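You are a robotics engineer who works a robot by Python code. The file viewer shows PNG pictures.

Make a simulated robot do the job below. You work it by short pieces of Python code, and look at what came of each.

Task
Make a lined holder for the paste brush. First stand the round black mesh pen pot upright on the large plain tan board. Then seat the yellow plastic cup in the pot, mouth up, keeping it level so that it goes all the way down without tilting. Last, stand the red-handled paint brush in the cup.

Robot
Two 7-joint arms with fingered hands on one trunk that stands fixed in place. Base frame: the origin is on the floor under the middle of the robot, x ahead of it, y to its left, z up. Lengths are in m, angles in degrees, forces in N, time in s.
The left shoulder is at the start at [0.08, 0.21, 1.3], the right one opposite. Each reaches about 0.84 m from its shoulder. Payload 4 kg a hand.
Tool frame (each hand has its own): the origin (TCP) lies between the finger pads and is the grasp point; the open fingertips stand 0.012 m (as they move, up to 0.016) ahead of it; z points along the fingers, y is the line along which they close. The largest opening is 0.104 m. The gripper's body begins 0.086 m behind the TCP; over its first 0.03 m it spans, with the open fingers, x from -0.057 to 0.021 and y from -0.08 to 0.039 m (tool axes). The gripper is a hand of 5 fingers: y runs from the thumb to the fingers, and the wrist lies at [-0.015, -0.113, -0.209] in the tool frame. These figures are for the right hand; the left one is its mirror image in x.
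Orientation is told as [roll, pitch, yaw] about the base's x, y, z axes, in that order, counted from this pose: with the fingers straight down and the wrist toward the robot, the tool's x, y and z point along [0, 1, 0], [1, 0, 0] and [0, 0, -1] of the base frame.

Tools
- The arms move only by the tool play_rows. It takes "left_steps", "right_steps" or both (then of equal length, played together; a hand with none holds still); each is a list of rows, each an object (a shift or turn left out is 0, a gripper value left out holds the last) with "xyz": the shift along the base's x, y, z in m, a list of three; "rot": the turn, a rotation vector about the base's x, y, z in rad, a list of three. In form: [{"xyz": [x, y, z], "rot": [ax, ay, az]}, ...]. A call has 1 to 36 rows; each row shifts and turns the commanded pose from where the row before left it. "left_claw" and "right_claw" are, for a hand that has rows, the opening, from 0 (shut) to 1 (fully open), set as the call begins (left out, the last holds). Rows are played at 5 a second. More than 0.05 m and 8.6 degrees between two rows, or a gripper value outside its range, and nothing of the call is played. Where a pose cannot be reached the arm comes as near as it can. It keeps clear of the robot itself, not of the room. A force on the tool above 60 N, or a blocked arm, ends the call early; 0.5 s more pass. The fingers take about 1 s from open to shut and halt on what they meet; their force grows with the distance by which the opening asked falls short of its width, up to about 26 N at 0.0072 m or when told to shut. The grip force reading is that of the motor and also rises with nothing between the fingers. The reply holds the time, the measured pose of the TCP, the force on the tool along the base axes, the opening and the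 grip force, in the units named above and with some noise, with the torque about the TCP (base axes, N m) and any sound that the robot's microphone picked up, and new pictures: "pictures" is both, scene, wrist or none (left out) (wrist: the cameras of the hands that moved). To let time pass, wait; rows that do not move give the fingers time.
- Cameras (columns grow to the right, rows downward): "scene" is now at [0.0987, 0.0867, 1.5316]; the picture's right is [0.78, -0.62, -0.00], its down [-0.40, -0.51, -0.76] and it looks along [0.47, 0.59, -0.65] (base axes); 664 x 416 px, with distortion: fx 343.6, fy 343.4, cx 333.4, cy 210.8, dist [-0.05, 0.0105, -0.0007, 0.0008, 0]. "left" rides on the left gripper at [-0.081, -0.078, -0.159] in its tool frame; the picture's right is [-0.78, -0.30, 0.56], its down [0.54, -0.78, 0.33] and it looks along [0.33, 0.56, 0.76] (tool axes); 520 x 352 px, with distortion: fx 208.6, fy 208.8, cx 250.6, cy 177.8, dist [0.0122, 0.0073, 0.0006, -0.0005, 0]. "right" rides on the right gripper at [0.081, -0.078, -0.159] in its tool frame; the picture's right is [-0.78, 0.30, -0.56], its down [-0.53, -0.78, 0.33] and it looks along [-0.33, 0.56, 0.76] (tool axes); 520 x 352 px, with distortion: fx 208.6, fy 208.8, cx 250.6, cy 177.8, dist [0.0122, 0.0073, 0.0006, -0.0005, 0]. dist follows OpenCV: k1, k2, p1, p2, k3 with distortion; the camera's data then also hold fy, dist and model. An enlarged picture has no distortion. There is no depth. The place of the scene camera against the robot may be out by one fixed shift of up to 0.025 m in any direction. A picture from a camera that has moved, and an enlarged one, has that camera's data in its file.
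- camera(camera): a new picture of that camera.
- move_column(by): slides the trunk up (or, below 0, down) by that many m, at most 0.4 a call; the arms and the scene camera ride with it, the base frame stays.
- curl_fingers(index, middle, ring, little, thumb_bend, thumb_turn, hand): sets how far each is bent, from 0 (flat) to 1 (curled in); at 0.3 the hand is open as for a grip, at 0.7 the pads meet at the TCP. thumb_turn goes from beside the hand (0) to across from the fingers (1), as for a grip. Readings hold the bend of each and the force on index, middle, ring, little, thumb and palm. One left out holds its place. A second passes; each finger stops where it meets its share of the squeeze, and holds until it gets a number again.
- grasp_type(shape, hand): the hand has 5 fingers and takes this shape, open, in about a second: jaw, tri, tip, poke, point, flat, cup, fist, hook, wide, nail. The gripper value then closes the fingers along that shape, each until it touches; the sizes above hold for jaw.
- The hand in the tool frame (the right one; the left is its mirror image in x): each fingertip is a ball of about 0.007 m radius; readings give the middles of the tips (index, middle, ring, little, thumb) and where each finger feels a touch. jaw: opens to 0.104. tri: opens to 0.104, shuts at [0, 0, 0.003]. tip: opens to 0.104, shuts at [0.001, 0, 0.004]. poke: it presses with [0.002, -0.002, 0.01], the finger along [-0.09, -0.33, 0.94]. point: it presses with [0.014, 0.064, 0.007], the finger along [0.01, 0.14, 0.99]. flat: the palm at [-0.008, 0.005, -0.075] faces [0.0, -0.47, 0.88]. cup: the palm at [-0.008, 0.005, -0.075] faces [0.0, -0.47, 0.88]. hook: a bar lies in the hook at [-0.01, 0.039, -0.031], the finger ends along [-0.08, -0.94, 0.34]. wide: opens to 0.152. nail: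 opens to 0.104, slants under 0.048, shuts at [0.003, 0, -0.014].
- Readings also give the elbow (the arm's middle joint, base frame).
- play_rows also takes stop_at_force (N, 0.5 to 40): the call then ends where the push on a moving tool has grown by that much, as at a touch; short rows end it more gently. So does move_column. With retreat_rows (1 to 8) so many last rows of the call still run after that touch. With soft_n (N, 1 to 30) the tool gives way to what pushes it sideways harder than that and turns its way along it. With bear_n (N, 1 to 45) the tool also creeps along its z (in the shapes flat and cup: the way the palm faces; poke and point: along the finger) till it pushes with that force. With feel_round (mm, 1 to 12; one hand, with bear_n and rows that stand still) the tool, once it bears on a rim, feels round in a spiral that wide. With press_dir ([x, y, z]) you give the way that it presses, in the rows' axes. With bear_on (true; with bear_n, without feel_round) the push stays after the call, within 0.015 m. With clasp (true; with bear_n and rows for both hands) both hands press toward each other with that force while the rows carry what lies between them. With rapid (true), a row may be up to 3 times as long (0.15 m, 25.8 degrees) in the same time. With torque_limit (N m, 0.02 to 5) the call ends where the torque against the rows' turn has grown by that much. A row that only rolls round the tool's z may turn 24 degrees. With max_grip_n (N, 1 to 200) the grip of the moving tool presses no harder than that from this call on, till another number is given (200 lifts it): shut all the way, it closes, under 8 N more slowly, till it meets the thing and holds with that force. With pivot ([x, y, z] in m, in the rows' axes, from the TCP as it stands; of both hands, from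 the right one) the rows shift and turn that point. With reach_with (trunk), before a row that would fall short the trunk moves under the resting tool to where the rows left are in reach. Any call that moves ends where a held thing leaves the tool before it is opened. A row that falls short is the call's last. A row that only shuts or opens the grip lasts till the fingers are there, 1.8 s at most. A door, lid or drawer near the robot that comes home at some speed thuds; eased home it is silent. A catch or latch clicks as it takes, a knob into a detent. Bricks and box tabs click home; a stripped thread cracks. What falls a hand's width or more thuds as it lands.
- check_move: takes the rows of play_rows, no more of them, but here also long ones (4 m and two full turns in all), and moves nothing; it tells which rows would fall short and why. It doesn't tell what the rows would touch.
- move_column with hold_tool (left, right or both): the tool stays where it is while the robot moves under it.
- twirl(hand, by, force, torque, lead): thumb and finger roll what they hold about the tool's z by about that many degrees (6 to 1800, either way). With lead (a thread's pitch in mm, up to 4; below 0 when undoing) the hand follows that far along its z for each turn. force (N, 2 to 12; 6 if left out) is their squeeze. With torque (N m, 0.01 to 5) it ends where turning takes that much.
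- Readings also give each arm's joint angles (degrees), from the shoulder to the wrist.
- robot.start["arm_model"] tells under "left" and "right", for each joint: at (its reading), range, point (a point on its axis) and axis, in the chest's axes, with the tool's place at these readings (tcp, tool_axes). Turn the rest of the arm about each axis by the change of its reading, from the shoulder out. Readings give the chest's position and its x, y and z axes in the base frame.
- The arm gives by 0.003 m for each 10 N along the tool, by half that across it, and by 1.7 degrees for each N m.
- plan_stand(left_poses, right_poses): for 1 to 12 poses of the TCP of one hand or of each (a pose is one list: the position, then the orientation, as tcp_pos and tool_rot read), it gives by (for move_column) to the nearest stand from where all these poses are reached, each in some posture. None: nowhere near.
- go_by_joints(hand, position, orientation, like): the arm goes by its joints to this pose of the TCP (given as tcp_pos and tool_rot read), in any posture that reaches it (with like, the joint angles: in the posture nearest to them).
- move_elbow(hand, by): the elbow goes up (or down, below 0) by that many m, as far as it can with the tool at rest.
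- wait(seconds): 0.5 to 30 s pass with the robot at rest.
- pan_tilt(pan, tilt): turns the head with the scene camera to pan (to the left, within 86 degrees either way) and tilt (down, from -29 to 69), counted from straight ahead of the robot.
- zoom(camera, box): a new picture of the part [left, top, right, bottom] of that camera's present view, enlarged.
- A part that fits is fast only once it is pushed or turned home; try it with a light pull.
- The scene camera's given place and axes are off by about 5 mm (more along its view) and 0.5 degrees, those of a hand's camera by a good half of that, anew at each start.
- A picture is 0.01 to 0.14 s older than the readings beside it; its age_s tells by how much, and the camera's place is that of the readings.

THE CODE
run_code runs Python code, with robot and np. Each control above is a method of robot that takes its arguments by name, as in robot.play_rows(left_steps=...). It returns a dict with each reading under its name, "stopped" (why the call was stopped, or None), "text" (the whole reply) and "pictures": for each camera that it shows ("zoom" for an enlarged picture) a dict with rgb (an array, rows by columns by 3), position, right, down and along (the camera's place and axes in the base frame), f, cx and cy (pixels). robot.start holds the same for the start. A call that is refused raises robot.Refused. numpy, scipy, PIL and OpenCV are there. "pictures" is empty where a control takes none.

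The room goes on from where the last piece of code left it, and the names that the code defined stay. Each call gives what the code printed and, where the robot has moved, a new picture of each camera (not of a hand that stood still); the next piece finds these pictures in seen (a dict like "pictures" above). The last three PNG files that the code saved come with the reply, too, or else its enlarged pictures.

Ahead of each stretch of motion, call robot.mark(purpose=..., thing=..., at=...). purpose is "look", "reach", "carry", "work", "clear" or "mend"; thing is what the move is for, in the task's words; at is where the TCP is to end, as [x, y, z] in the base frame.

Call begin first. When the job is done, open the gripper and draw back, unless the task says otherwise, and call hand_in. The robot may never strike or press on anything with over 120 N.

Request:
begin()

```text
The code runs in /workdir/runs/start0.
time_s: 0.0
left_tcp_pos: [0.3442, 0.482, 1.2504]
left_tool_rot: [-0.1, 0.1, 0.0]
left_force: [-0.5, 0.8, -0.6]
left_moment: [0.0, 0.03, -0.01]
left_finger_gap: 0.1036
left_grip_force: 0.0
left_shape: jaw
left_bend: [0.3, 0.3, 0.3, 0.3, 0.3, 0.97]
left_finger forces: [0.1, 0.0, 0.1, 0.0, 0.1, 0.1]
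left_fingertips: [[-0.0058, 0.0579, 0.0036], [0.0115, 0.0587, 0.0036], [0.0279, 0.0593, -0.0002], [0.0429, 0.057, -0.0194], [-0.0001, -0.0601, 0.0026]]
left_joint angles: [90.0, 75.0, -33.0, 99.0, 80.5, -110.3, -3.9]
left_elbow: [0.0687, 0.4968, 1.2064]
right_tcp_pos: [0.4898, 0.0407, 1.1857]
right_tool_rot: [-0.1, 0.1, 0.0]
right_force: [0.0, 0.0, 0.0]
right_moment: [0.0, -0.02, -0.01]
right_finger_gap: 0.1035
right_grip_force: 0.0
right_shape: jaw
right_bend: [0.3, 0.3, 0.3, 0.3, 0.3, 0.97]
right_finger forces: [0.1, 0.0, 0.0, 0.0, 0.0, 0.0]
right_fingertips: [[0.0052, 0.0578, 0.0027], [-0.0104, 0.0596, 0.0041], [-0.0286, 0.0592, -0.0005], [-0.0434, 0.0575, -0.0192], [0.0003, -0.0593, 0.0025]]
right_joint angles: [-61.8, 64.1, 31.9, 92.4, -52.1, -104.3, 2.6]
right_elbow: [0.1939, 0.0278, 1.1553]
trunk travel left (down, up): [-0.675, 0.165]
chest position: [0.0018, 0.0027, 1.3006]
chest axes: [[1.0, -0.0002, -0.0018], [0.0002, 1.0, -0.0021], [0.0018, 0.0021, 1.0]]
head pan, tilt: [51.7, 40.5]
at 0 s; pictures: scene, right, left
```

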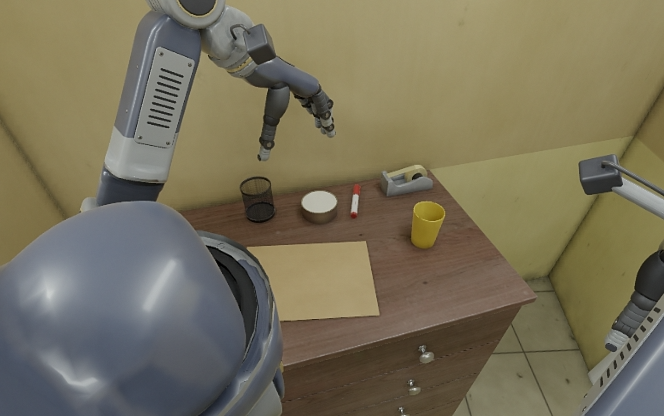

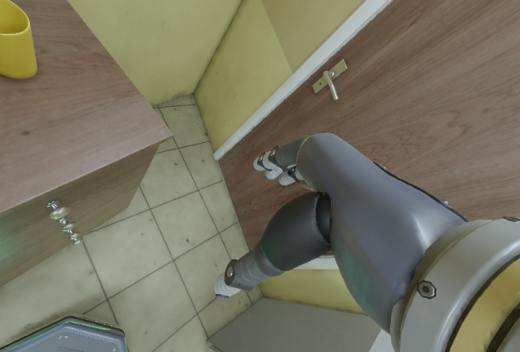

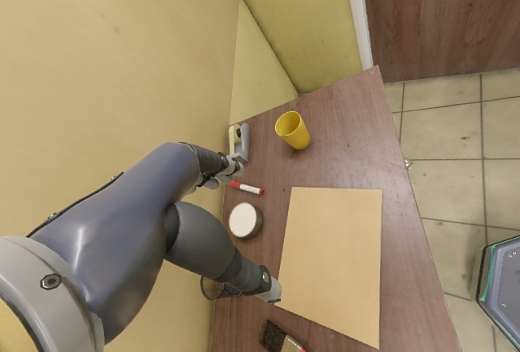

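```python
import numpy as np, cv2
from PIL import Image
s=robot.start
for k,v in s.items():
    if k not in('pictures','text'): print(k,v)
for c,p in s['pictures'].items():
    print(c,{k:v for k,v in p.items() if k!='rgb'})
z=robot.zoom(camera='scene',box=[220,150,460,330])
z2=robot.zoom(camera='left',box=[180,180,420,352])
print({k:v for k,v in z['pictures']['zoom'].items() if k!='rgb'}, z['pictures']['zoom']['rgb'].shape)
```

```text
stopped None
time_s 0.0
left_tcp_pos [0.3442, 0.482, 1.2504]
left_tool_rot [-0.1, 0.1, 0.0]
left_force [-0.5, 0.8, -0.6]
left_moment [0.0, 0.03, -0.01]
left_finger_gap 0.1036
left_grip_force 0.0
left_shape jaw
left_bend [0.3, 0.3, 0.3, 0.3, 0.3, 0.97]
left_finger forces [0.1, 0.0, 0.1, 0.0, 0.1, 0.1]
left_fingertips [[-0.0058, 0.0579, 0.0036], [0.0115, 0.0587, 0.0036], [0.0279, 0.0593, -0.0002], [0.0429, 0.057, -0.0194], [-0.0001, -0.0601, 0.0026]]
left_joint angles [90.0, 75.0, -33.0, 99.0, 80.5, -110.3, -3.9]
left_elbow [0.0687, 0.4968, 1.2064]
right_tcp_pos [0.4898, 0.0407, 1.1857]
right_tool_rot [-0.1, 0.1, 0.0]
right_force [0.0, 0.0, 0.0]
right_moment [0.0, -0.02, -0.01]
right_finger_gap 0.1035
right_grip_force 0.0
right_shape jaw
right_bend [0.3, 0.3, 0.3, 0.3, 0.3, 0.97]
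right_finger forces [0.1, 0.0, 0.0, 0.0, 0.0, 0.0]
right_fingertips [[0.0052, 0.0578, 0.0027], [-0.0104, 0.0596, 0.0041], [-0.0286, 0.0592, -0.0005], [-0.0434, 0.0575, -0.0192], [0.0003, -0.0593, 0.0025]]
right_joint angles [-61.8, 64.1, 31.9, 92.4, -52.1, -104.3, 2.6]
right_elbow [0.1939, 0.0278, 1.1553]
trunk travel left (down, up) [-0.675, 0.165]
chest position [0.0018, 0.0027, 1.3006]
chest axes [[1.0, -0.0002, -0.0018], [0.0002, 1.0, -0.0021], [0.0018, 0.0021, 1.0]]
head pan, tilt [51.7, 40.5]
arm_model {'left': {'at': [90.01, 75.0, -33.0, 99.0, 80.5, -110.29, -3.93], 'range': [[-107.0, 107.0], [-66.0, 124.0], [-147.0, 147.0], [2.0, 147.0], [-164.0, 164.0], [-115.0, 115.0], [-172.0, 172.0]], 'point': [[0.0775, 0.2071, 0.0707], [0.0776, 0.2072, 0.0007], [0.0777, 0.2942, -0.0224], [0.0669, 0.4929, -0.0926], [0.1167, 0.479, -0.0092], [0.2261, 0.4916, 0.1625], [0.2684, 0.4917, 0.1067]], 'axis': [[-0.0018, -0.0021, 1.0], [1.0, 0.0002, 0.0018], [-0.0003, -0.9665, 0.2567], [0.8396, -0.1397, -0.5249], [-0.5365, -0.0615, -0.8417], [0.0544, -0.9978, 0.0383], [-0.6038, -0.0024, 0.7971]], 'slides': [False, False, False, False, False, False, False], 'tcp': [0.3401, 0.4772, -0.0465], 'tool_axes': [[0.0002, 1.0, 0.0031], [1.0, -0.0002, 0.0025], [0.0025, 0.0031, -1.0]]}, 'right': {'at': [-61.77, 64.12, 31.95, 92.39, -52.09, -104.35, 2.6], 'range': [[-107.0, 107.0], [-66.0, 124.0], [-147.0, 147.0], [2.0, 147.0], [-164.0, 164.0], [-115.0, 115.0], [-172.0, 172.0]], 'point': [[0.0775, -0.2129, 0.0698], [0.0776, -0.2128, -0.0002], [0.116, -0.1413, -0.0393], [0.1928, 0.0238, -0.1457], [0.2434, 0.0119, -0.0626], [0.3702, 0.0203, 0.097], [0.4125, 0.0204, 0.0412]], 'axis': [[0.0018, 0.0021, -1.0], [0.881, -0.4731, 0.0006], [0.4264, 0.7936, -0.4341], [0.6392, -0.6039, -0.4762], [0.6217, 0.0413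, 0.7822], [0.0356, -0.9991, 0.0244], [0.604, 0.002, -0.797]], 'slides': [False, False, False, False, False, False, False], 'tcp': [0.4843, 0.0358, -0.1119], 'tool_axes': [[0.0005, 1.0, 0.0029], [1.0, -0.0005, 0.0027], [0.0027, 0.0029, -1.0]]}}
scene {'position': array([0.0987, 0.0867, 1.5316]), 'right': array([ 7.843e-01, -6.204e-01, -1.000e-04]), 'down': array([-0.4043, -0.511 , -0.7586]), 'along': array([ 0.4706,  0.595 , -0.6516]), 'f': 343.6, 'cx': 333.4, 'cy': 210.8, 'fy': 343.4, 'dist': array([-0.05  ,  0.0105, -0.0007,  0.0008,  0.    ]), 'model': 'radial', 'age_s': 0.027}
right {'position': array([0.4091, 0.1226, 1.3453]), 'right': array([ 0.2961, -0.7757,  0.5574]), 'down': array([-0.7771, -0.5349, -0.3316]), 'along': array([ 0.5553, -0.3348, -0.7612]), 'f': 208.6, 'cx': 250.6, 'cy': 177.8, 'fy': 208.8, 'dist': array([ 0.0122,  0.0073,  0.0006, -0.0005,  0.    ]), 'model': 'radial', 'age_s': 0.027}
left {'position': array([0.2676, 0.4015, 1.4098]), 'right': array([-0.2966, -0.7757, -0.5571]), 'down': array([-0.7769,  0.5352, -0.3317]), 'along': array([ 0.5554,  0.3344, -0.7613]), 'f': 208.6, 'cx': 250.6, 'cy': 177.8, 'fy': 208.8, 'dist': array([ 0.0122,  0.0073,  0.0006, -0.0005,  0.    ]), 'model': 'radial', 'age_s': 0.023}
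{'position': array([0.0987, 0.0867, 1.5316]), 'right': array([ 7.843e-01, -6.204e-01, -1.000e-04]), 'down': array([-0.4043, -0.511 , -0.7586]), 'along': array([ 0.4706,  0.595 , -0.6516]), 'f': 782.9, 'cx': 316.7, 'cy': 139.6, 'age_s': 0.027} (415, 664, 3)
at 0 s; pictures: 002_zoom.png, 003_zoom.png
```

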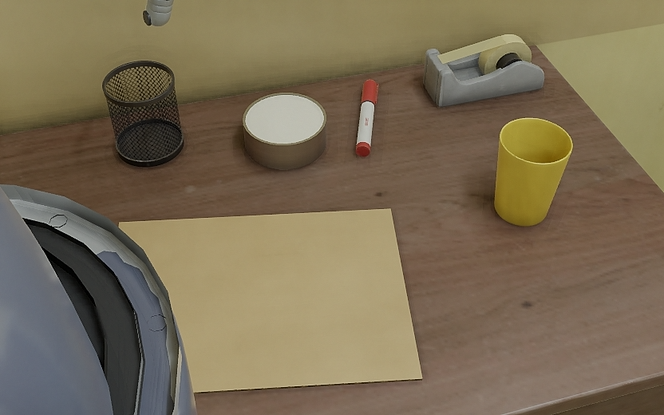

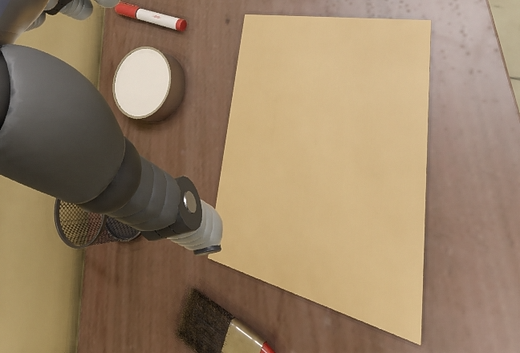

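```python
def ray(p,u,v):
    K=np.array([[p['f'],0,p['cx']],[0,p.get('fy',p['f']),p['cy']],[0,0,1]])
    d=np.array(p.get('dist',np.zeros(5)),float)
    x=cv2.undistortPoints(np.array([[[u,v]]],float),K,d)[0,0]
    r=x[0]*np.array(p['right'])+x[1]*np.array(p['down'])+np.array(p['along'])
    return np.array(p['position'],float), r/np.linalg.norm(r)
def proj(p,X):
    X=np.atleast_2d(np.array(X,float))-np.array(p['position'])
    c=np.stack([X@np.array(p['right']),X@np.array(p['down']),X@np.array(p['along'])],1)
    K=np.array([[p['f'],0,p['cx']],[0,p.get('fy',p['f']),p['cy']],[0,0,1]])
    d=np.array(p.get('dist',np.zeros(5)),float)
    return cv2.projectPoints(c,np.zeros(3),np.zeros(3),K,d)[0][:,0]
def tri(*obs):
    A=np.zeros((3,3));b=np.zeros(3);R=[]
    for p,u,v in obs:
        o,r=ray(p,u,v);M=np.eye(3)-np.outer(r,r);A+=M;b+=M@o;R.append((o,M))
    X=np.linalg.solve(A,b)
    return X,[round(float(np.linalg.norm(M@(X-o))),4) for o,M in R]
def onz(p,u,v,z):
    o,r=ray(p,u,v);return o+r*(z-o[2])/r[2]
np.set_printoptions(precision=4,suppress=True)
Z1=z['pictures']['zoom'];Z2=z2['pictures']['zoom']
print(tri((Z1,391,209),(Z2,245,15)))
print(tri((Z1,422,379),(Z2,431,20)))
print(tri((Z1,119,223),(Z2,209,258)))
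print(tri((Z1,285,118),(Z2,142,83)))
print(tri((Z1,363,151),(Z2,183,25)))
S0=s['pictures']['scene'];L0=s['pictures']['left'];R0=s['pictures']['right']
print('corner',tri((S0,536,297),(L0,377,66),(R0,172,136)))
print('cup',tri((S0,429,211),(L0,288,124)))
a=robot.zoom(camera='scene',box=[390,185,470,260])['pictures']['zoom']
b=robot.zoom(camera='scene',box=[215,165,300,235])['pictures']['zoom']
c=robot.zoom(camera='left',box=[255,100,335,160])['pictures']['zoom']
```

```text
(array([0.5373, 0.5164, 0.9031]), [0.0058, 0.0058])
(array([0.4204, 0.3441, 0.8944]), [0.0044, 0.0044])
(array([0.2928, 0.6767, 0.9119]), [0.0001, 0.0001])
(array([0.5014, 0.6629, 0.9599]), [0.0051, 0.0051])
(array([0.5674, 0.5984, 0.9163]), [0.0052, 0.0052])
corner (array([0.7244, 0.1578, 0.8836]), [0.0117, 0.006, 0.0082])
cup (array([0.6531, 0.431 , 0.9961]), [0.0082, 0.0082])
at 0 s; pictures: 004_zoom.png, 005_zoom.png, 006_zoom.png
```

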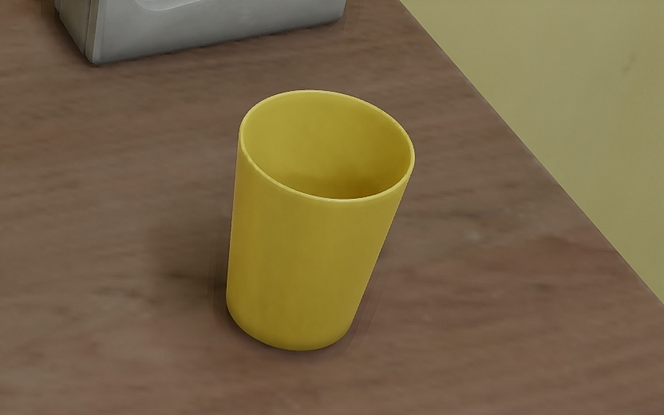

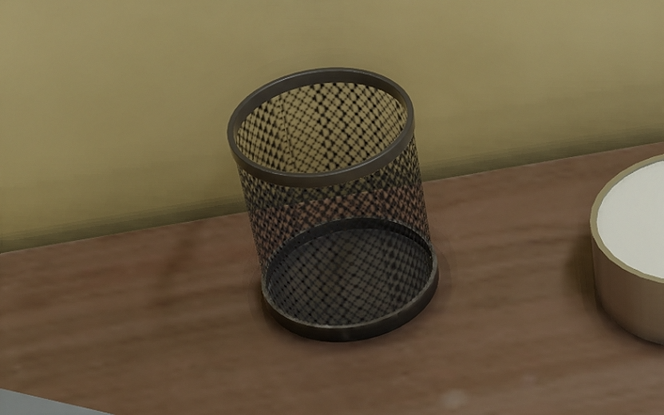

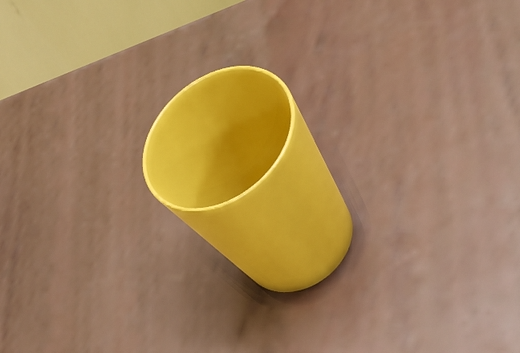

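```python
Acup,Apot,Lcup=a,b,c
Sf=robot.zoom(camera='scene',box=[245,95,355,165])['pictures']['zoom']
Rz=robot.zoom(camera='right',box=[0,0,200,150])['pictures']['zoom']
Lp=robot.zoom(camera='left',box=[185,250,325,352])['pictures']['zoom']
```

```text
at 0 s; pictures: 007_zoom.png, 008_zoom.png, 009_zoom.png
```

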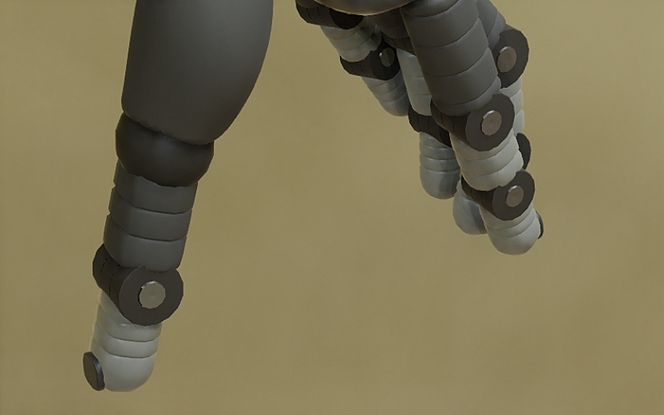

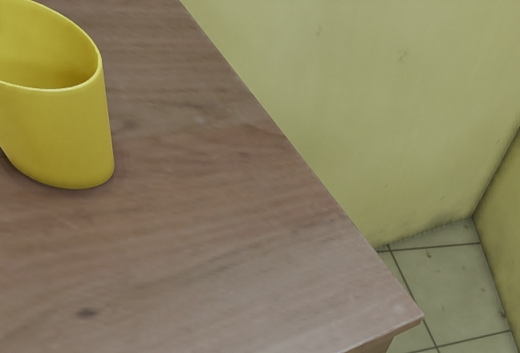

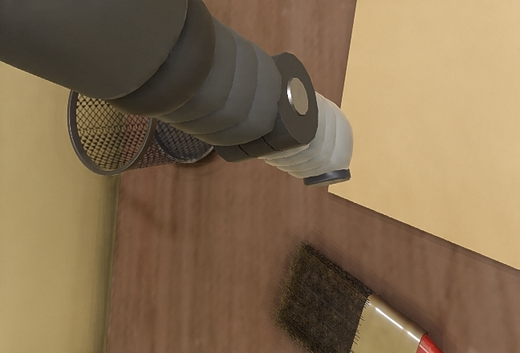

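```python
Sc=robot.zoom(camera='scene',box=[400,230,560,380])['pictures']['zoom']
Lc=robot.zoom(camera='left',box=[280,50,440,200])['pictures']['zoom']
Rk=robot.zoom(camera='right',box=[0,110,190,260])['pictures']['zoom']
```

```text
at 0 s; pictures: 010_zoom.png, 011_zoom.png, 012_zoom.png
```

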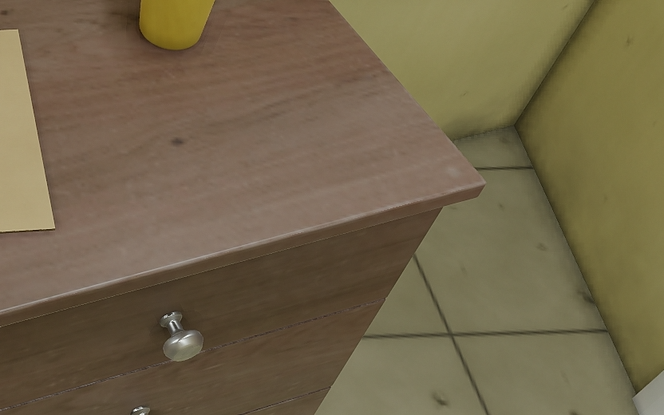

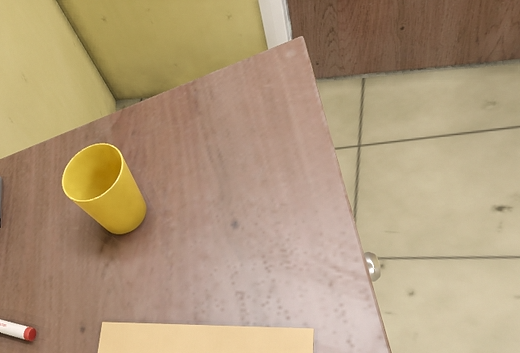

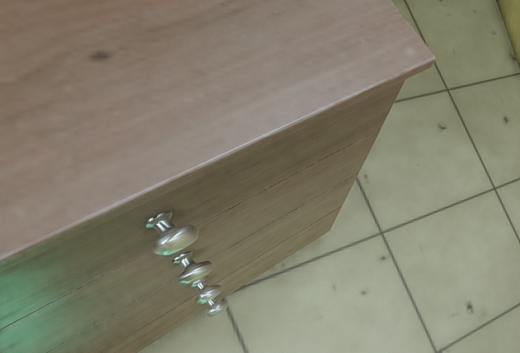

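```python
from scipy.optimize import least_squares
from scipy.spatial.transform import Rotation as Rot
R0m=np.array([[0,1,0],[1,0,0],[0,0,-1]],float).T
def Rtool(rpy): return Rot.from_euler('xyz',rpy,degrees=True).as_matrix()@R0m
def rpy_of(R): return Rot.from_matrix(R@R0m.T).as_euler('xyz',degrees=True)
def corr(p,c):
    # c: shift(3, base), rot (3, in camera axes)
    q=dict(p);M=np.stack([p['right'],p['down'],p['along']],1)
    U,_,Vt=np.linalg.svd(M);M=U@Vt
    q['position']=np.array(p['position'])+c[:3]
    M2=M@Rot.from_rotvec(c[3:6]).as_matrix()
    q['right'],q['down'],q['along']=M2.T
    return q
Rl=Rtool(s['left_tool_rot']);tips=np.array(s['left_tcp_pos'])+np.array(s['left_fingertips'])@Rl.T
print(proj(Sf,tips))
pts={'corner':[('S',Sc,485,183),('L',Lc,302,37),('R',Rk,435,58),('R',Rz,424,315)],
'knot':[('S',Sc,178,141),('L',Lc,235,224),('R',Rk,100,55),('R',Rz,87,314)],
'BR':[('S',Sc,18,29),('L',Lc,102,322),('S',Z1,391,209),('L',Z2,245,15)],
'FR':[('S',Sc,55,229),('L',Lc,313,328),('S',Z1,422,379),('L',Z2,431,20)],
'BL':[('S',Z1,119,223),('L',Lp,328,191)],
'tape':[('S',Z1,285,118),('L',Z2,142,83)],
'floorX':[('S',Sc,451,334),('R',Rk,383,232)],
'floorC':[('S',Sc,514,125),('R',Rz,473,218)]}
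for k,o in pts.items(): print(k,tri(*[x[1:] for x in o]))
print(onz(Sc,451,334,0),onz(Rk,383,232,0),onz(Rk,448,90,0),onz(Rk,495,188,0),onz(Lc,359,145,0),onz(Lc,358,257,0))
print(onz(Sc,514,125,0),onz(Rz,473,218,0),onz(Lc,116,100,0))
```

```text
[[516.1645 304.3827]
 [480.8391 279.3031]
 [447.7676 244.6906]
 [408.2196 166.5257]
 [134.1688 438.7235]]
corner (array([0.7232, 0.1565, 0.8861]), [0.0124, 0.0062, 0.0043, 0.0042])
knot (array([0.5577, 0.337 , 0.8913]), [0.0098, 0.0054, 0.0038, 0.0052])
BR (array([0.5373, 0.5164, 0.9038]), [0.0056, 0.0052, 0.0056, 0.0061])
FR (array([0.4208, 0.3441, 0.894 ]), [0.0045, 0.0041, 0.0043, 0.0046])
BL (array([0.2936, 0.6796, 0.909 ]), [0.0002, 0.0002])
tape (array([0.5014, 0.6629, 0.9599]), [0.0051, 0.0051])
floorX (array([0.506 , 0.1056, 1.0002]), [0.0032, 0.0032])
floorC (array([1.367 , 0.2333, 0.396 ]), [0.0008, 0.0008])
[1.2744 0.1319 0.    ] [0.7846 0.0688 0.    ] [1.2445 0.1356 0.    ] [ 1.0482 -0.1283  0.    ] [ 1.0505 -0.1214  0.    ] [0.7802 0.0662 0.    ]
[1.8094 0.2834 0.    ] [1.7666 0.2806 0.    ] [1.7736 0.2911 0.    ]
at 0 s; pictures: none, as the robot has not moved
```

```python
pts['floorX']=[('S',Sc,451,334),('R',Rk,448,90)]
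pts['floorY']=[('L',Lc,359,145),('R',Rk,495,188)]
pts['floorZ']=[('L',Lc,358,257),('R',Rk,383,232)]
pts['floorC']=[('S',Sc,514,125),('R',Rz,473,218)]
pts['floorZ']=[]  # not an exact crossing in the left picture
del pts['floorZ']
known=[('S',Sf,128,367,tips[4]),('S',Sf,513,232,tips[0]),('S',Sf,474,213,tips[1]),('S',Sf,440,180,tips[2])]
names=list(pts)
def unpack(x):
    return {'S':x[0:6],'L':x[6:12],'R':x[12:18]},x[18],dict(zip(names,x[19:].reshape(-1,3)))
def res(x):
    C,zt,P=unpack(x);r=[]
    for k in names:
        for cam,p,u,v in pts[k]:
            r+=list((proj(corr(p,C[cam]),P[k])[0]-[u,v])/1.5)
        if k.startswith('floor'): r.append(P[k][2]/0.002)
        if k in('corner','knot'): r.append((P[k][2]-zt)/0.001)
        if k in('BR','FR','BL'): r.append((P[k][2]-zt-0.003)/0.002)
    r.append((P['BR'][2]-P['FR'][2])/0.0005);r.append((P['BR'][2]-P['BL'][2])/0.0005)
    for cam,p,u,v,X in known: r+=list((proj(corr(p,C[cam]),X)[0]-[u,v])/6)
    r+=list(C['S'][:3]/0.015)+list(C['S'][3:]/0.008)
    for c_ in'LR': r+=list(C[c_][:3]/0.003)+list(C[c_][3:]/0.005)
    return np.array(r)
x0=np.r_[np.zeros(18),0.89,np.concatenate([tri(*[o[1:] for o in pts[k]])[0] for k in names])]
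sol=least_squares(res,x0);C,zt,P=unpack(sol.x)
print(sol.cost,zt);print(C);print(P);print(np.round(sol.fun,1))
cov=np.linalg.inv(sol.jac.T@sol.jac);print(np.sqrt(np.diag(cov))[:19])
```

```text
6.539584909994786 0.8774070495920655
{'S': array([ 0.0004, -0.0019, -0.0192, -0.0016, -0.0029,  0.0048]), 'L': array([-0.0005, -0.0025, -0.0013,  0.0026,  0.0039, -0.0005]), 'R': array([ 0.0017, -0.0023, -0.0019,  0.0002,  0.0014,  0.0004])}
{'corner': array([0.7247, 0.1528, 0.8773]), 'knot': array([0.5604, 0.3359, 0.8778]), 'BR': array([0.5431, 0.5173, 0.8801]), 'FR': array([0.4195, 0.3396, 0.8801]), 'BL': array([0.295 , 0.6894, 0.8801]), 'tape': array([0.5175, 0.6811, 0.9196]), 'floorX': array([1.2472, 0.1315, 0.    ]), 'floorC': array([1.7703, 0.2788, 0.    ]), 'floorY': array([ 1.0501, -0.132 , -0.    ])}
[ 0.2 -0.4 -0.  -0.2 -0.1  0.3 -0.3  0.3 -0.1 -0.4  0.5 -0.2  0.6  0.4
  0.5  0.1 -0.8  0.4 -0.1  0.1  0.2  0.  -0.3 -0.3 -0.  -0.4 -0.2  0.1
 -0.2  0.3  0.3  0.3 -0.1 -0.1  0.1 -0.2 -0.1 -0.6  0.3  0.  -0.2 -0.6
  0.2 -0.1 -0.8 -0.   0.   0.  -0.   0.   0.2  0.3 -0.3 -0.4  0.  -0.1
 -0.1 -0.1  0.1 -0.  -0.   0.  -0.8  0.4  0.2  0.8  0.7 -0.1  0.7 -0.3
  0.  -0.1 -1.3 -0.2 -0.4  0.6 -0.2 -0.8 -0.4  0.5  0.8 -0.1  0.6 -0.8
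 -0.6  0.   0.3  0.1]
[0.0029 0.0036 0.0028 0.0043 0.0041 0.0036 0.0021 0.0025 0.0021 0.0035
 0.0036 0.0039 0.0024 0.0025 0.0024 0.0036 0.0036 0.0041 0.005 ]
at 0 s; pictures: none, as the robot has not moved
```

```python
CS,CL,CR=C['S'],C['L'],C['R']
def circ(cx,cy,z,r,n=120):
    t=np.linspace(0,2*np.pi,n,endpoint=False);return np.c_[cx+r*np.cos(t),cy+r*np.sin(t),np.full(n,z)]
def ymask(p):
    h=cv2.cvtColor(np.ascontiguousarray(p['rgb']),cv2.COLOR_RGB2HSV)
    m=((h[...,0]>18)&(h[...,0]<35)&(h[...,1]>150)&(h[...,2]>70)).astype(np.uint8)
    m=cv2.morphologyEx(m,cv2.MORPH_CLOSE,np.ones((5,5),np.uint8))
    cs,_=cv2.findContours(m,cv2.RETR_EXTERNAL,cv2.CHAIN_APPROX_NONE)
    c_=max(cs,key=cv2.contourArea)[:,0].astype(float)
    H,W=m.shape
    return c_[(c_[:,0]>2)&(c_[:,1]>2)&(c_[:,0]<W-3)&(c_[:,1]<H-3)][::6]
def hulld(p,X,pts_):
    h=cv2.convexHull(proj(p,X).astype(np.float32))[:,0].astype(float)
    return polyd(h,pts_,True)
def polyd(h,pts_,signed=False):
    A=h;B=np.roll(h,-1,0);d=B-A
    q=np.asarray(pts_,float)[:,None]-A[None]
    t=np.clip((q*d).sum(2)/np.maximum((d*d).sum(1),1e-9),0,1)
    e=q-t[...,None]*d;D=np.linalg.norm(e,axis=2);i=D.argmin(1);n=np.arange(len(i))
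    sg=np.sign(d[i,0]*q[n,i,1]-d[i,1]*q[n,i,0])
    return D[n,i]*sg
views=[(corr(Acup,CS),ymask(Acup)),(corr(Lcup,CL),ymask(Lcup)),(corr(Rz,CR),ymask(Rz))]
def cupX(x): return np.r_[circ(x[0],x[1],zt+x[2],x[3]),circ(x[0],x[1],zt+0.004,x[4]),circ(x[0],x[1],zt,x[4]-0.003)]
rimS=[(255,166),(290,191),(335,202),(375,198),(402,184)]
rimL=[(190,211),(220,205),(250,189),(277,161),(293,130)]
def rc(x):
    r=[hulld(p,cupX(x),m) for p,m in views]
    r.append(3*polyd(proj(views[0][0],circ(x[0],x[1],zt+x[2],x[3])),rimS))
    r.append(3*polyd(proj(views[1][0],circ(x[0],x[1],zt+x[2],x[3])),rimL))
    return np.concatenate(r)
so=least_squares(rc,[0.66,0.43,0.11,0.038,0.028],loss='soft_l1',x_scale=0.01,diff_step=1e-4);cup=so.x;print(cup,np.std(so.fun))
def draw(p,Xs,name,sc=1):
    im=np.ascontiguousarray(p['rgb']).copy()
    if sc!=1: im=cv2.resize(im,None,fx=sc,fy=sc,interpolation=cv2.INTER_CUBIC)
    for X in Xs:
        for q in proj(p,X):
            if np.all(np.abs(q)<5000): cv2.circle(im,(int(round((q[0]+.5)*sc-.5)),int(round((q[1]+.5)*sc-.5))),1,(255,0,255),-1)
    Image.fromarray(im).save(name)
draw(views[0][0],[cupX(cup)],'c1.png');draw(views[1][0],[cupX(cup)],'c2.png')
# pot
Pp=corr(Apot,CS);Pl=corr(Lp,CL)
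topS=[(227,130),(236,106),(262,84),(300,71),(335,67),(372,73),(400,88),(413,110)]
topS2=[(232,145),(255,165),(295,174),(340,170),(380,154),(405,134)]
botS=[(263,297),(280,325),(310,339),(345,341),(385,332),(420,310),(437,282)]
topL=[(68,100),(68,125),(78,155),(95,172),(108,175),(125,169),(143,149),(154,125)]
def rp(x):
    T=circ(x[0],x[1],zt+x[2],x[3]);B=circ(x[0],x[1],zt+0.001,x[4])
    return np.r_[polyd(proj(Pp,T),topS+topS2),polyd(proj(Pp,B),botS),0.5*polyd(proj(Pl,T),topL)]
so=least_squares(rp,[0.41,0.77,0.1,0.04,0.04],x_scale=0.01,diff_step=1e-4);pot=so.x;print(pot,np.round(so.fun,1))
draw(Pp,[circ(pot[0],pot[1],zt+pot[2],pot[3]),circ(pot[0],pot[1],zt,pot[4])],'c3.png')
Sx=corr(S0,CS)
print('wall',onz(Pp,0,253,zt),onz(Pp,664,141,zt),onz(corr(Z1,CS),535,45,zt),onz(Pl,105,352,zt))
print('front',onz(corr(Sc,CS),0,316,zt),P['corner'])
print('brush',onz(Pl,303,241,zt+.008),onz(Pl,275,318,zt+.008),onz(Pl,373,294,zt+.012),onz(Pl,425,333,zt+.012))
print('board FL',onz(corr(Z2,CL),422,345,0.88))
```

```text
[0.6577 0.4283 0.1017 0.036  0.0288] 1.6914802208866793
[0.3877 0.7858 0.098  0.0406 0.0412] [ 0.1  0.5  0.9 -0.3 -0.3 -1.3 -0.9  1.6 -1.  -0.7 -0.8 -0.6 -0.5  1.4
  0.5  0.1  0.6  0.1 -0.2 -0.8 -0.4  0.5  0.1 -0.2  0.1  0.3  0.2  0.5
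  1.7]
wall [0.2652 0.9139 0.8774] [0.5709 0.784  0.8774] [0.9289 0.6311 0.8774] [0.253  0.9215 0.8774]
front [0.3396 0.3141 0.8774] [0.7247 0.1528 0.8773]
brush [0.2731 0.7175 0.8854] [0.2381 0.7561 0.8854] [0.2332 0.6767 0.8894] [0.2072 0.6513 0.8894]
board FL [0.1711 0.5109 0.88  ]
at 0 s; pictures: c1.png, c2.png, c3.png
```

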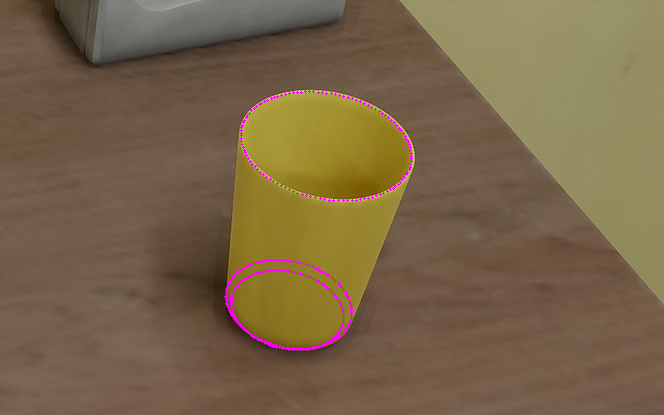

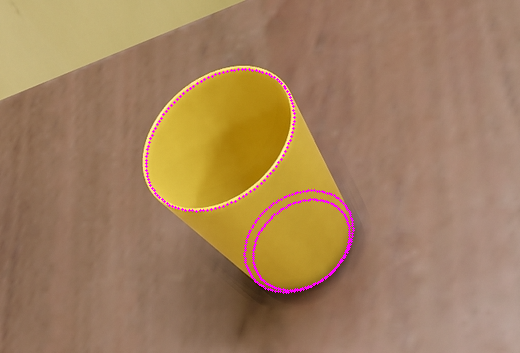

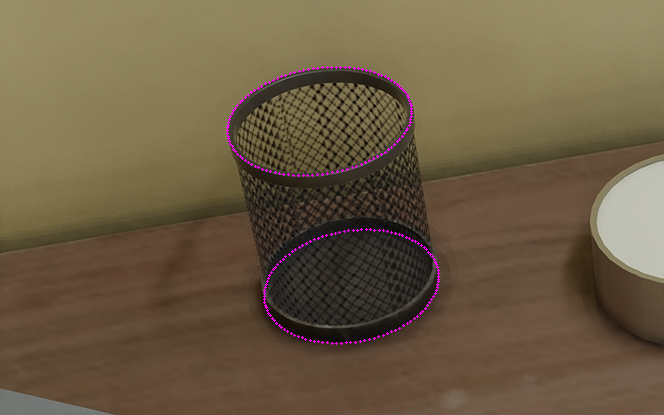

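```python
Sfc=corr(Sf,CS);tcp0=np.array(s['left_tcp_pos'])
def on_toolx(p,u,v,x,R=Rl,t=tcp0):
    o,r=ray(p,u,v);o=R.T@(o-t);r=R.T@r;return o+r*(x-o[0])/r[0]
for n,(u,v),x in[('th tip',(128,367),0),('th IP',(140,285),0),('th MCP',(163,150),0),('th MCP inner',(214,152),0),('th meta inner',(268,40),0),('th meta',(200,40),0),
  ('ix tip',(513,232),-.006),('ix DIP',(500,187),-.006),('ix PIP',(476,115),-.008),('ix prox',(440,20),-.01)]:
    print(n,on_toolx(Sfc,u,v,x))
am=s['arm_model']['left']
q0=np.array(am['at']);AX=np.array(am['axis']);PT=np.array(am['point']);rng=np.array(am['range'])
AX=AX/np.linalg.norm(AX,axis=1)[:,None]
chest=np.array(s['chest position']);CA=np.array(s['chest axes']).T
def fk(q,ch=None):
    ch=chest if ch is None else ch
    R=np.eye(3);t=np.zeros(3);J=[]
    for i in range(7):
        J.append(R@PT[i]+t)
        Ri=Rot.from_rotvec(AX[i]*np.radians(q[i]-q0[i])).as_matrix()
        t=R@(PT[i]-Ri@PT[i])+t;R=R@Ri
    return CA@(R@np.array(am['tcp'])+t)+ch,CA@R@np.array(am['tool_axes']).T,np.array(J)@CA.T+ch
def ik(p,R,qs,w=0.002):
    def f(q):
        a,B,_=fk(q);return np.r_[(a-p)*100,Rot.from_matrix(B@R.T).as_rotvec()*20,w*(q-qs)]
    o=least_squares(f,np.clip(qs,rng[:,0]+1.1,rng[:,1]-1.1),bounds=(rng[:,0]+1,rng[:,1]-1));return o.x,np.linalg.norm(o.fun[:6])
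def Rg(psi,th):
    # closing axis level at azimuth psi; th>0 tips the fingers toward tool +x (little-finger side goes up)
    return Rot.from_euler('z',psi,degrees=True).as_matrix()@R0m@Rot.from_euler('y',th,degrees=True).as_matrix()
wn=np.array([-0.392,-0.92,0]);w0=np.array([0.2652,0.9139,0])
HS=np.array([[-.006,.059,.003,.008],[.011,.059,.004,.008],[.028,.06,0,.008],[.043,.057,-.019,.008],[0,-.06,.002,.008],
 [-.008,.064,-.03,.01],[.011,.064,-.03,.01],[.03,.064,-.033,.01],[.048,.058,-.045,.01],[.048,.03,-.08,.012],[-.012,.03,-.07,.012],[.015,-.05,-.13,.05],[.015,-.113,-.209,.06],[-.081,-.078,-.159,.03]])
def wallgap(p,R): 
    X=p+HS[:,:3]@R.T;return (X-w0)@wn-HS[:,3]
for psi in(-23,-10,0,10):
  for th in(20,30,40):
    p=np.array([pot[0],pot[1],zt+0.082]);R=Rg(psi,th);q,e=ik(p,R,q0)
    g=wallgap(p,R);print(psi,th,np.round(q),round(e,2),'gap',g.min().round(3),g.argmin(),'reach',np.linalg.norm(fk(q)[2][5]-fk(q)[2][1]).round(3))
```

```text
th tip [ 0.     -0.0587  0.0025]
th IP [ 0.     -0.0523 -0.0181]
th MCP [ 0.     -0.0413 -0.0498]
th MCP inner [ 0.     -0.028  -0.0452]
th meta inner [ 0.     -0.0103 -0.0682]
th meta [ 0.     -0.0283 -0.0729]
ix tip [-0.006   0.0573  0.0019]
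ix DIP [-0.006   0.0531 -0.0127]
ix PIP [-0.008   0.0443 -0.0364]
ix prox [-0.01    0.0325 -0.0651]
-23 20 [  73.   75.  -36.    3.   78.  -66. -114.] 0.87 gap 0.028 3 reach 0.599
-23 30 [  79.   66.  -37.   22.   76.  -61. -113.] 0.01 gap 0.034 3 reach 0.582
-23 40 [  84.   57.  -37.   37.   75.  -55. -116.] 0.0 gap 0.04 2 reach 0.557
-10 20 [ 77.  69. -39.  17.  73. -60. -94.] 0.01 gap 0.016 3 reach 0.587
-10 30 [ 83.  60. -43.  36.  68. -53. -91.] 0.0 gap 0.022 3 reach 0.558
-10 40 [ 88.  54. -47.  47.  65. -44. -91.] 0.0 gap 0.027 2 reach 0.534
0 20 [ 80.  65. -44.  29.  67. -55. -77.] 0.0 gap 0.008 3 reach 0.571
0 30 [ 85.  59. -50.  43.  60. -47. -72.] 0.0 gap 0.014 3 reach 0.544
0 40 [ 89.  54. -57.  52.  53. -38. -67.] 0.0 gap 0.019 2 reach 0.522
10 20 [ 81.  63. -49.  36.  60. -51. -58.] 0.0 gap 0.002 3 reach 0.558
10 30 [ 86.  59. -55.  47.  50. -44. -51.] 0.0 gap 0.007 3 reach 0.534
10 40 [ 89.  55. -62.  54.  36. -37. -42.] 0.0 gap 0.011 2 reach 0.516
at 0 s; pictures: none, as the robot has not moved
```

```python
last=s
def pose(r=None):
    r=r or last;return np.array(r['left_tcp_pos']),Rtool(r['left_tool_rot'])
def bez(P_,t):
    P_=[np.array(p,float) for p in P_]
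    while len(P_)>1: P_=[a*(1-t)+b*t for a,b in zip(P_[:-1],P_[1:])]
    return P_[0]
def ease(t): return 0.3*t+0.7*(t*t*(3-2*t))
def mkrows(ctrl,R1=None,n=None,r0=0.0,r1=1.0,vmax=0.04,start=None,ret=False):
    p0,Ra=start or pose();R1=Ra if R1 is None else R1
    ts=np.linspace(0,1,300);Cv=np.array([bez([p0]+list(ctrl),t) for t in ts])
    L=np.r_[0,np.cumsum(np.linalg.norm(np.diff(Cv,axis=0),axis=1))]
    rv=Rot.from_matrix(R1@Ra.T).as_rotvec()
    n=n or max(2,int(np.ceil(L[-1]*1.35/vmax)))
    while True:
        u=ease(np.linspace(0,1,n+1));Pp_=np.stack([np.interp(u*L[-1],L,Cv[:,i]) for i in range(3)],1)
        w=ease(np.clip((np.linspace(0,1,n+1)-r0)/(r1-r0),0,1))
        if np.degrees(np.linalg.norm(rv))*np.diff(w).max()<8.0 and np.linalg.norm(np.diff(Pp_,axis=0),axis=1).max()<0.049: break
        n+=1
    rows=[{'xyz':(Pp_[i+1]-Pp_[i]).tolist(),'rot':(rv*(w[i+1]-w[i])).tolist()} for i in range(n)]
    if ret: return rows,[(Pp_[i],Rot.from_rotvec(rv*w[i]).as_matrix()@Ra) for i in range(n+1)]
    return rows
def show(r):
    for k in('stopped','time_s','left_tcp_pos','left_tool_rot','left_force','left_moment','left_finger_gap','left_grip_force','left_bend','left_finger forces','left_fingertips','left_joint angles','left_elbow','chest position'):
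        print(k,r.get(k))
    for k in r:
        if 'sound' in k or 'touch' in k: print(k,r[k])
def play(rows,**kw):
    global last
    last=robot.play_rows(left_steps=rows,**kw);show(last);return last
Rp=Rg(-10,30);xh=np.array([Rp[0,0],Rp[1,0],0]);xh/=np.linalg.norm(xh)
gp=np.array([pot[0],pot[1],zt+pot[2]-0.014])-0.003*xh
pre=gp-0.075*Rp[:,2]
rows,ps=mkrows([pre-0.1*Rp[:,2]+[0,0,0.02],pre],Rp,r1=0.85,ret=True)
print(len(rows),gp,pre,min(wallgap(*x).min() for x in ps))
ck=robot.check_move(left_steps=rows+[{'xyz':(gp-pre).tolist()}]);print(ck['text'])
```

```text
12 [0.3872 0.7829 0.9614] [0.3807 0.7459 1.0264] 0.06134141378081267
every row is in reach
left fingertips at the last pose, as now bent (base frame): [[0.443, 0.768, 0.956], [0.447, 0.783, 0.964], [0.45, 0.795, 0.976], [0.447, 0.799, 1.0], [0.328, 0.793, 0.96]]
at 0 s; pictures: scene
```

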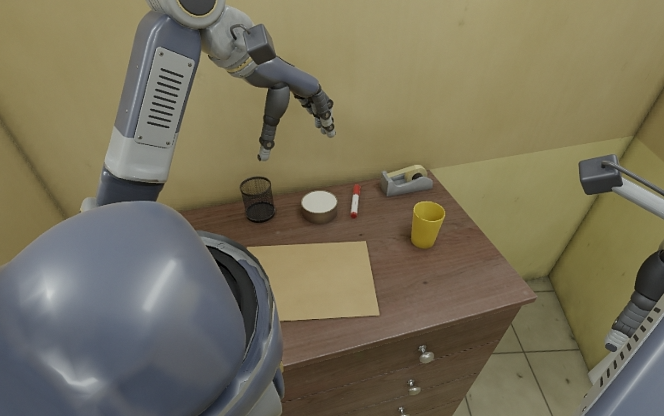

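```python
robot.mark(purpose='reach',thing='round black mesh pen pot',at=gp.tolist())
last=robot.grasp_type(shape='tri',hand='left');print(last['left_fingertips'],last['left_bend'])
r=play(rows)
```

```text
[[-0.0081, 0.0577, 0.0025], [0.0089, 0.0586, 0.0041], [0.0247, -0.0087, -0.05], [0.0358, -0.0087, -0.0567], [-0.0001, -0.0601, 0.0026]] [0.31, 0.3, 0.92, 0.92, 0.3, 0.97]
stopped None
time_s 4.5
left_tcp_pos [0.382, 0.7458, 1.0254]
left_tool_rot [30.1, -0.1, -10.1]
left_force [-0.3, -0.4, 0.0]
left_moment [0.02, 0.0, 0.0]
left_finger_gap 0.1019
left_grip_force 0.0
left_bend [0.31, 0.3, 0.95, 0.96, 0.3, 0.97]
left_finger forces [0.0, 0.0, 0.0, 0.0, 0.0, 0.1]
left_fingertips [[-0.0081, 0.0577, 0.0025], [0.0089, 0.0586, 0.0041], [0.0254, -0.0071, -0.0547], [0.0365, -0.0087, -0.0619], [0.0004, -0.0597, 0.0018]]
left_joint angles [91.3, 58.3, -47.0, 59.7, 61.8, -62.3, -74.2]
left_elbow [0.0604, 0.4589, 1.1307]
chest position [0.0016, 0.003, 1.3003]
at 4 s; pictures: scene, left
```

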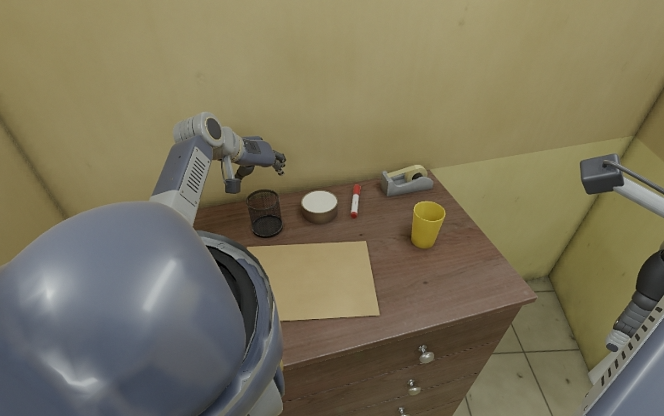

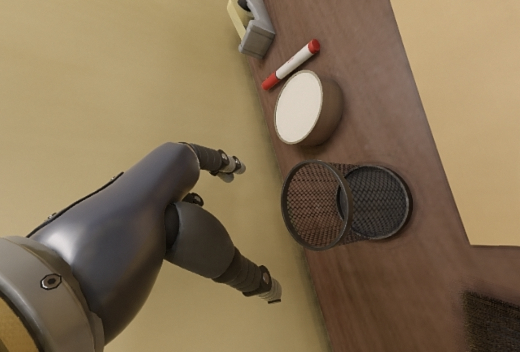

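```python
print(r['text'])
V1=dict(seen)
Bpot=robot.zoom(camera='scene',box=[220,175,310,245])['pictures']['zoom']
Lpot=robot.zoom(camera='left',box=[265,140,430,265])['pictures']['zoom']
Lb=robot.zoom(camera='left',box=[380,220,520,352])['pictures']['zoom']
```

```text
time_s: 4.5
left_tcp_pos: [0.382, 0.7458, 1.0254]
left_tool_rot: [30.1, -0.1, -10.1]
left_force: [-0.3, -0.4, 0.0]
left_moment: [0.02, 0.0, 0.0]
left_finger_gap: 0.1019
left_grip_force: 0.0
left_shape: tri
left_bend: [0.31, 0.3, 0.95, 0.96, 0.3, 0.97]
left_finger forces: [0.0, 0.0, 0.0, 0.0, 0.0, 0.1]
left_fingertips: [[-0.0081, 0.0577, 0.0025], [0.0089, 0.0586, 0.0041], [0.0254, -0.0071, -0.0547], [0.0365, -0.0087, -0.0619], [0.0004, -0.0597, 0.0018]]
left_joint angles: [91.3, 58.3, -47.0, 59.7, 61.8, -62.3, -74.2]
left_elbow: [0.0604, 0.4589, 1.1307]
right_tcp_pos: [0.4896, 0.0404, 1.1861]
right_tool_rot: [-0.1, 0.1, 0.0]
right_force: [0.1, -0.6, 0.0]
right_moment: [0.0, -0.01, 0.02]
right_finger_gap: 0.1035
right_grip_force: 0.1
right_shape: jaw
right_bend: [0.3, 0.3, 0.3, 0.3, 0.3, 0.97]
right_finger forces: [0.0, 0.0, 0.1, 0.0, 0.0, 0.0]
right_fingertips: [[0.0052, 0.0578, 0.0027], [-0.0104, 0.0596, 0.0041], [-0.0286, 0.0592, -0.0005], [-0.0434, 0.0575, -0.0192], [0.0003, -0.0593, 0.0025]]
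right_joint angles: [-61.7, 64.2, 31.9, 92.4, -52.2, -104.5, 2.4]
right_elbow: [0.1939, 0.0278, 1.1553]
left joints allow a turn about the tool's z of: [70.0, -200.0]
trunk travel left (down, up): [-0.675, 0.165]
chest position: [0.0016, 0.003, 1.3003]
chest axes: [[1.0, 0.0, -0.0017], [0.0, 1.0, -0.0024], [0.0017, 0.0024, 1.0]]
head pan, tilt: [51.7, 40.5]
at 4 s; pictures: 018_zoom.png, 019_zoom.png, 020_zoom.png
```

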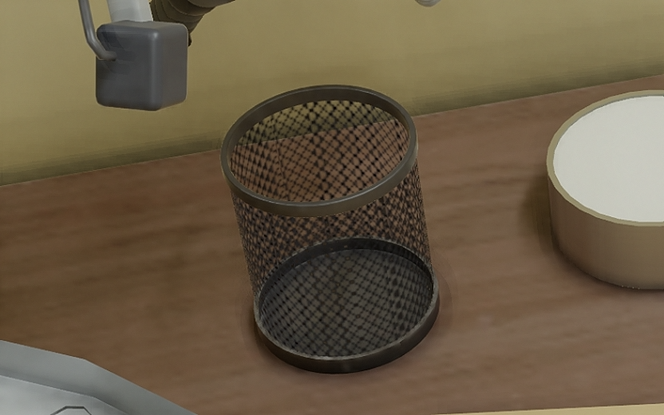

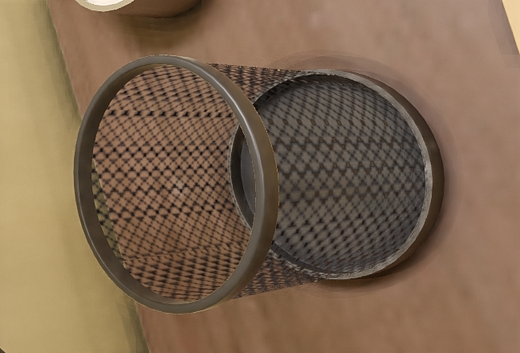

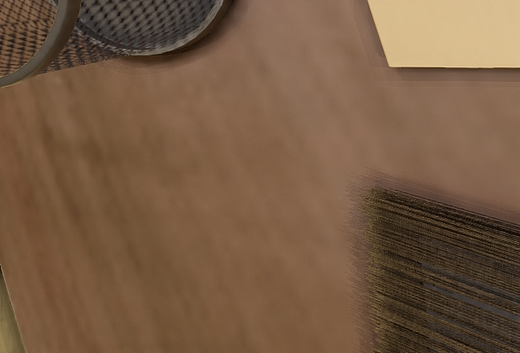

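```python
Ps=corr(Bpot,CS);Pl=corr(Lpot,CL)
tS=[(221,155),(228,130),(255,104),(295,88),(330,84),(370,89),(402,106),(417,135)]
tS2=[(228,178),(255,197),(295,205),(340,201),(382,183),(408,159)]
bS=[(255,325),(272,353),(305,370),(340,373),(385,364),(420,341),(438,305)]
tL=[(74,170),(80,128),(100,88),(130,63),(165,55),(200,61),(130,297),(175,313),(100,265),(81,220)]
bL=[(445,180),(438,135),(415,100),(385,80),(437,225),(410,258),(375,276)]
def rp(x,sep=False):
    T=circ(x[0],x[1],x[5]+x[2],x[3]);B=circ(x[0],x[1],x[5]+0.001,x[4])
    return np.r_[polyd(proj(Ps,T),tS+tS2),polyd(proj(Ps,B),bS),polyd(proj(Pl,T),tL),polyd(proj(Pl,B),bL)]
so=least_squares(rp,[0.38,0.74,0.1,0.04,0.04,zt],x_scale=0.01,diff_step=1e-4);pot2=so.x;print(pot2,np.round(so.fun,1))
def rl(x):
    T=circ(x[0],x[1],zt+x[2],x[3]);B=circ(x[0],x[1],zt+0.001,x[3])
    return np.r_[polyd(proj(Pl,T),tL),polyd(proj(Pl,B),bL)]
so=least_squares(rl,[0.38,0.74,0.1,0.04],x_scale=0.01,diff_step=1e-4);print('left only',so.x,np.round(so.fun,1))
draw(Ps,[circ(pot2[0],pot2[1],pot2[5]+pot2[2],pot2[3]),circ(pot2[0],pot2[1],pot2[5],pot2[4])],'c1.png')
draw(Pl,[circ(pot2[0],pot2[1],pot2[5]+pot2[2],pot2[3]),circ(pot2[0],pot2[1],pot2[5],pot2[4])],'c2.png')
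print('BL',onz(corr(Lb,CL),389,67,0.880),tri((corr(Lb,CL),389,67),(corr(Z1,CS),119,223)),P['BL'])
print('tape',tri((corr(V1['left'],CL),299,107),(corr(Z1,CS),285,118)),P['tape'])
d=np.abs(V1['scene']['rgb'].astype(int)-S0['rgb'].astype(int)).sum(2)
Image.fromarray(np.clip(d*2,0,255).astype(np.uint8)).save('c3.png')
```

```text
[0.371  0.7174 0.0969 0.0412 0.0418 0.8825] [-2.8 -2.1 -1.  -1.1 -1.7 -1.8 -1.6  0.8 -0.6 -0.   0.1  0.7  0.   0.2
 -0.8 -1.1  0.1  0.1  0.9 -0.3 -2.3  1.6  1.4  0.4 -1.  -1.6  1.5  2.4
  1.   2.6  1.4 -2.2  1.   2.2  0.5 -0.1  0.1  1.5]
left only [0.3725 0.7195 0.0997 0.0423] [ 0.5  0.4 -0.4 -1.7 -2.1  1.2  0.5 -1.3  1.   0.1 -2.6  1.   2.6  1.3
 -0.6 -0.2  1.6]
BL [0.2933 0.6877 0.88  ] (array([0.2936, 0.6871, 0.8814]), [0.0004, 0.0004]) [0.295  0.6894 0.8801]
tape (array([0.5151, 0.6766, 0.9215]), [0.0021, 0.0021]) [0.5175 0.6811 0.9196]
at 4 s; pictures: c1.png, c2.png, c3.png
```

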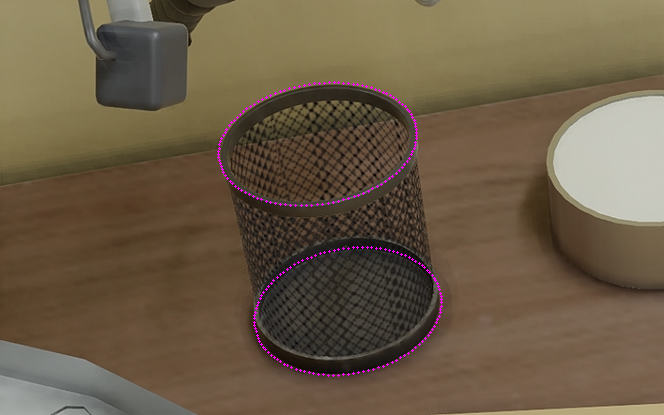

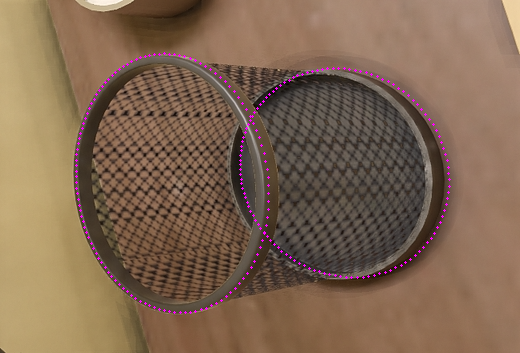

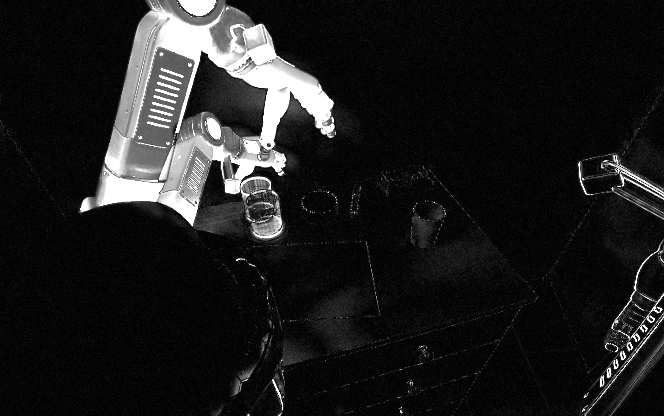

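```python
zt=0.880
potc=np.array([0.3715,0.718]);pot_top=0.979
gp=np.r_[potc,pot_top-0.014]-0.002*xh
robot.mark(purpose='reach',thing='round black mesh pen pot',at=gp.tolist())
r=play(mkrows([gp+[0,0,0.05],gp],Rp,n=5))
```

```text
stopped None
time_s 5.8
left_tcp_pos [0.3705, 0.7161, 0.9654]
left_tool_rot [30.1, 0.0, -10.1]
left_force [0.6, -0.3, 0.1]
left_moment [0.05, -0.02, -0.02]
left_finger_gap 0.1019
left_grip_force 0.1
left_bend [0.31, 0.3, 0.95, 0.96, 0.3, 0.97]
left_finger forces [0.1, 0.0, 0.1, 0.1, 0.0, 0.0]
left_fingertips [[-0.0081, 0.0577, 0.0025], [0.0089, 0.0586, 0.0041], [0.0254, -0.0071, -0.0547], [0.0365, -0.0087, -0.0619], [0.0004, -0.0597, 0.0018]]
left_joint angles [95.1, 48.0, -49.0, 65.4, 57.7, -58.6, -76.2]
left_elbow [0.0438, 0.4217, 1.0904]
chest position [0.0017, 0.0029, 1.3003]
at 6 s; pictures: scene, left
```

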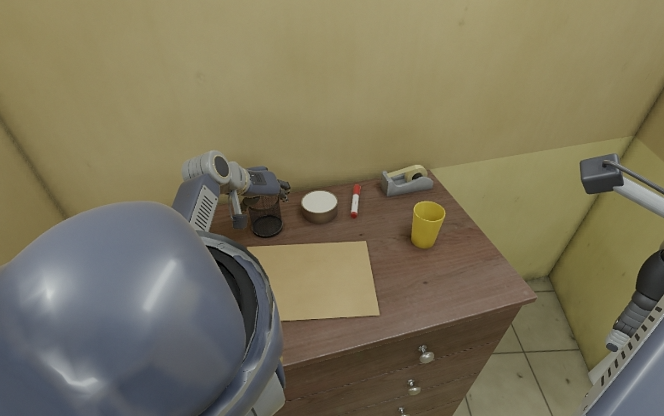

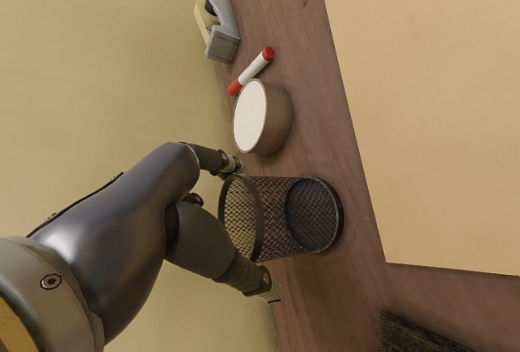

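```python
V2=dict(seen)
Lpot2=robot.zoom(camera='left',box=[195,140,365,310])['pictures']['zoom']
Pl2=corr(Lpot2,CL);p_,R_=pose()
tp=p_+np.array(last['left_fingertips'])@R_.T;print(tp)
draw(Pl2,[circ(*potc,pot_top,0.0412,60),circ(*potc,zt,0.0412,60),tp],'c1.png',2)
```

```text
[[0.4263 0.7003 0.9592]
 [0.4299 0.7154 0.9663]
 [0.3626 0.712  1.0255]
 [0.362  0.7182 1.0373]
 [0.3119 0.7278 0.964 ]]
at 6 s; pictures: c1.png
```

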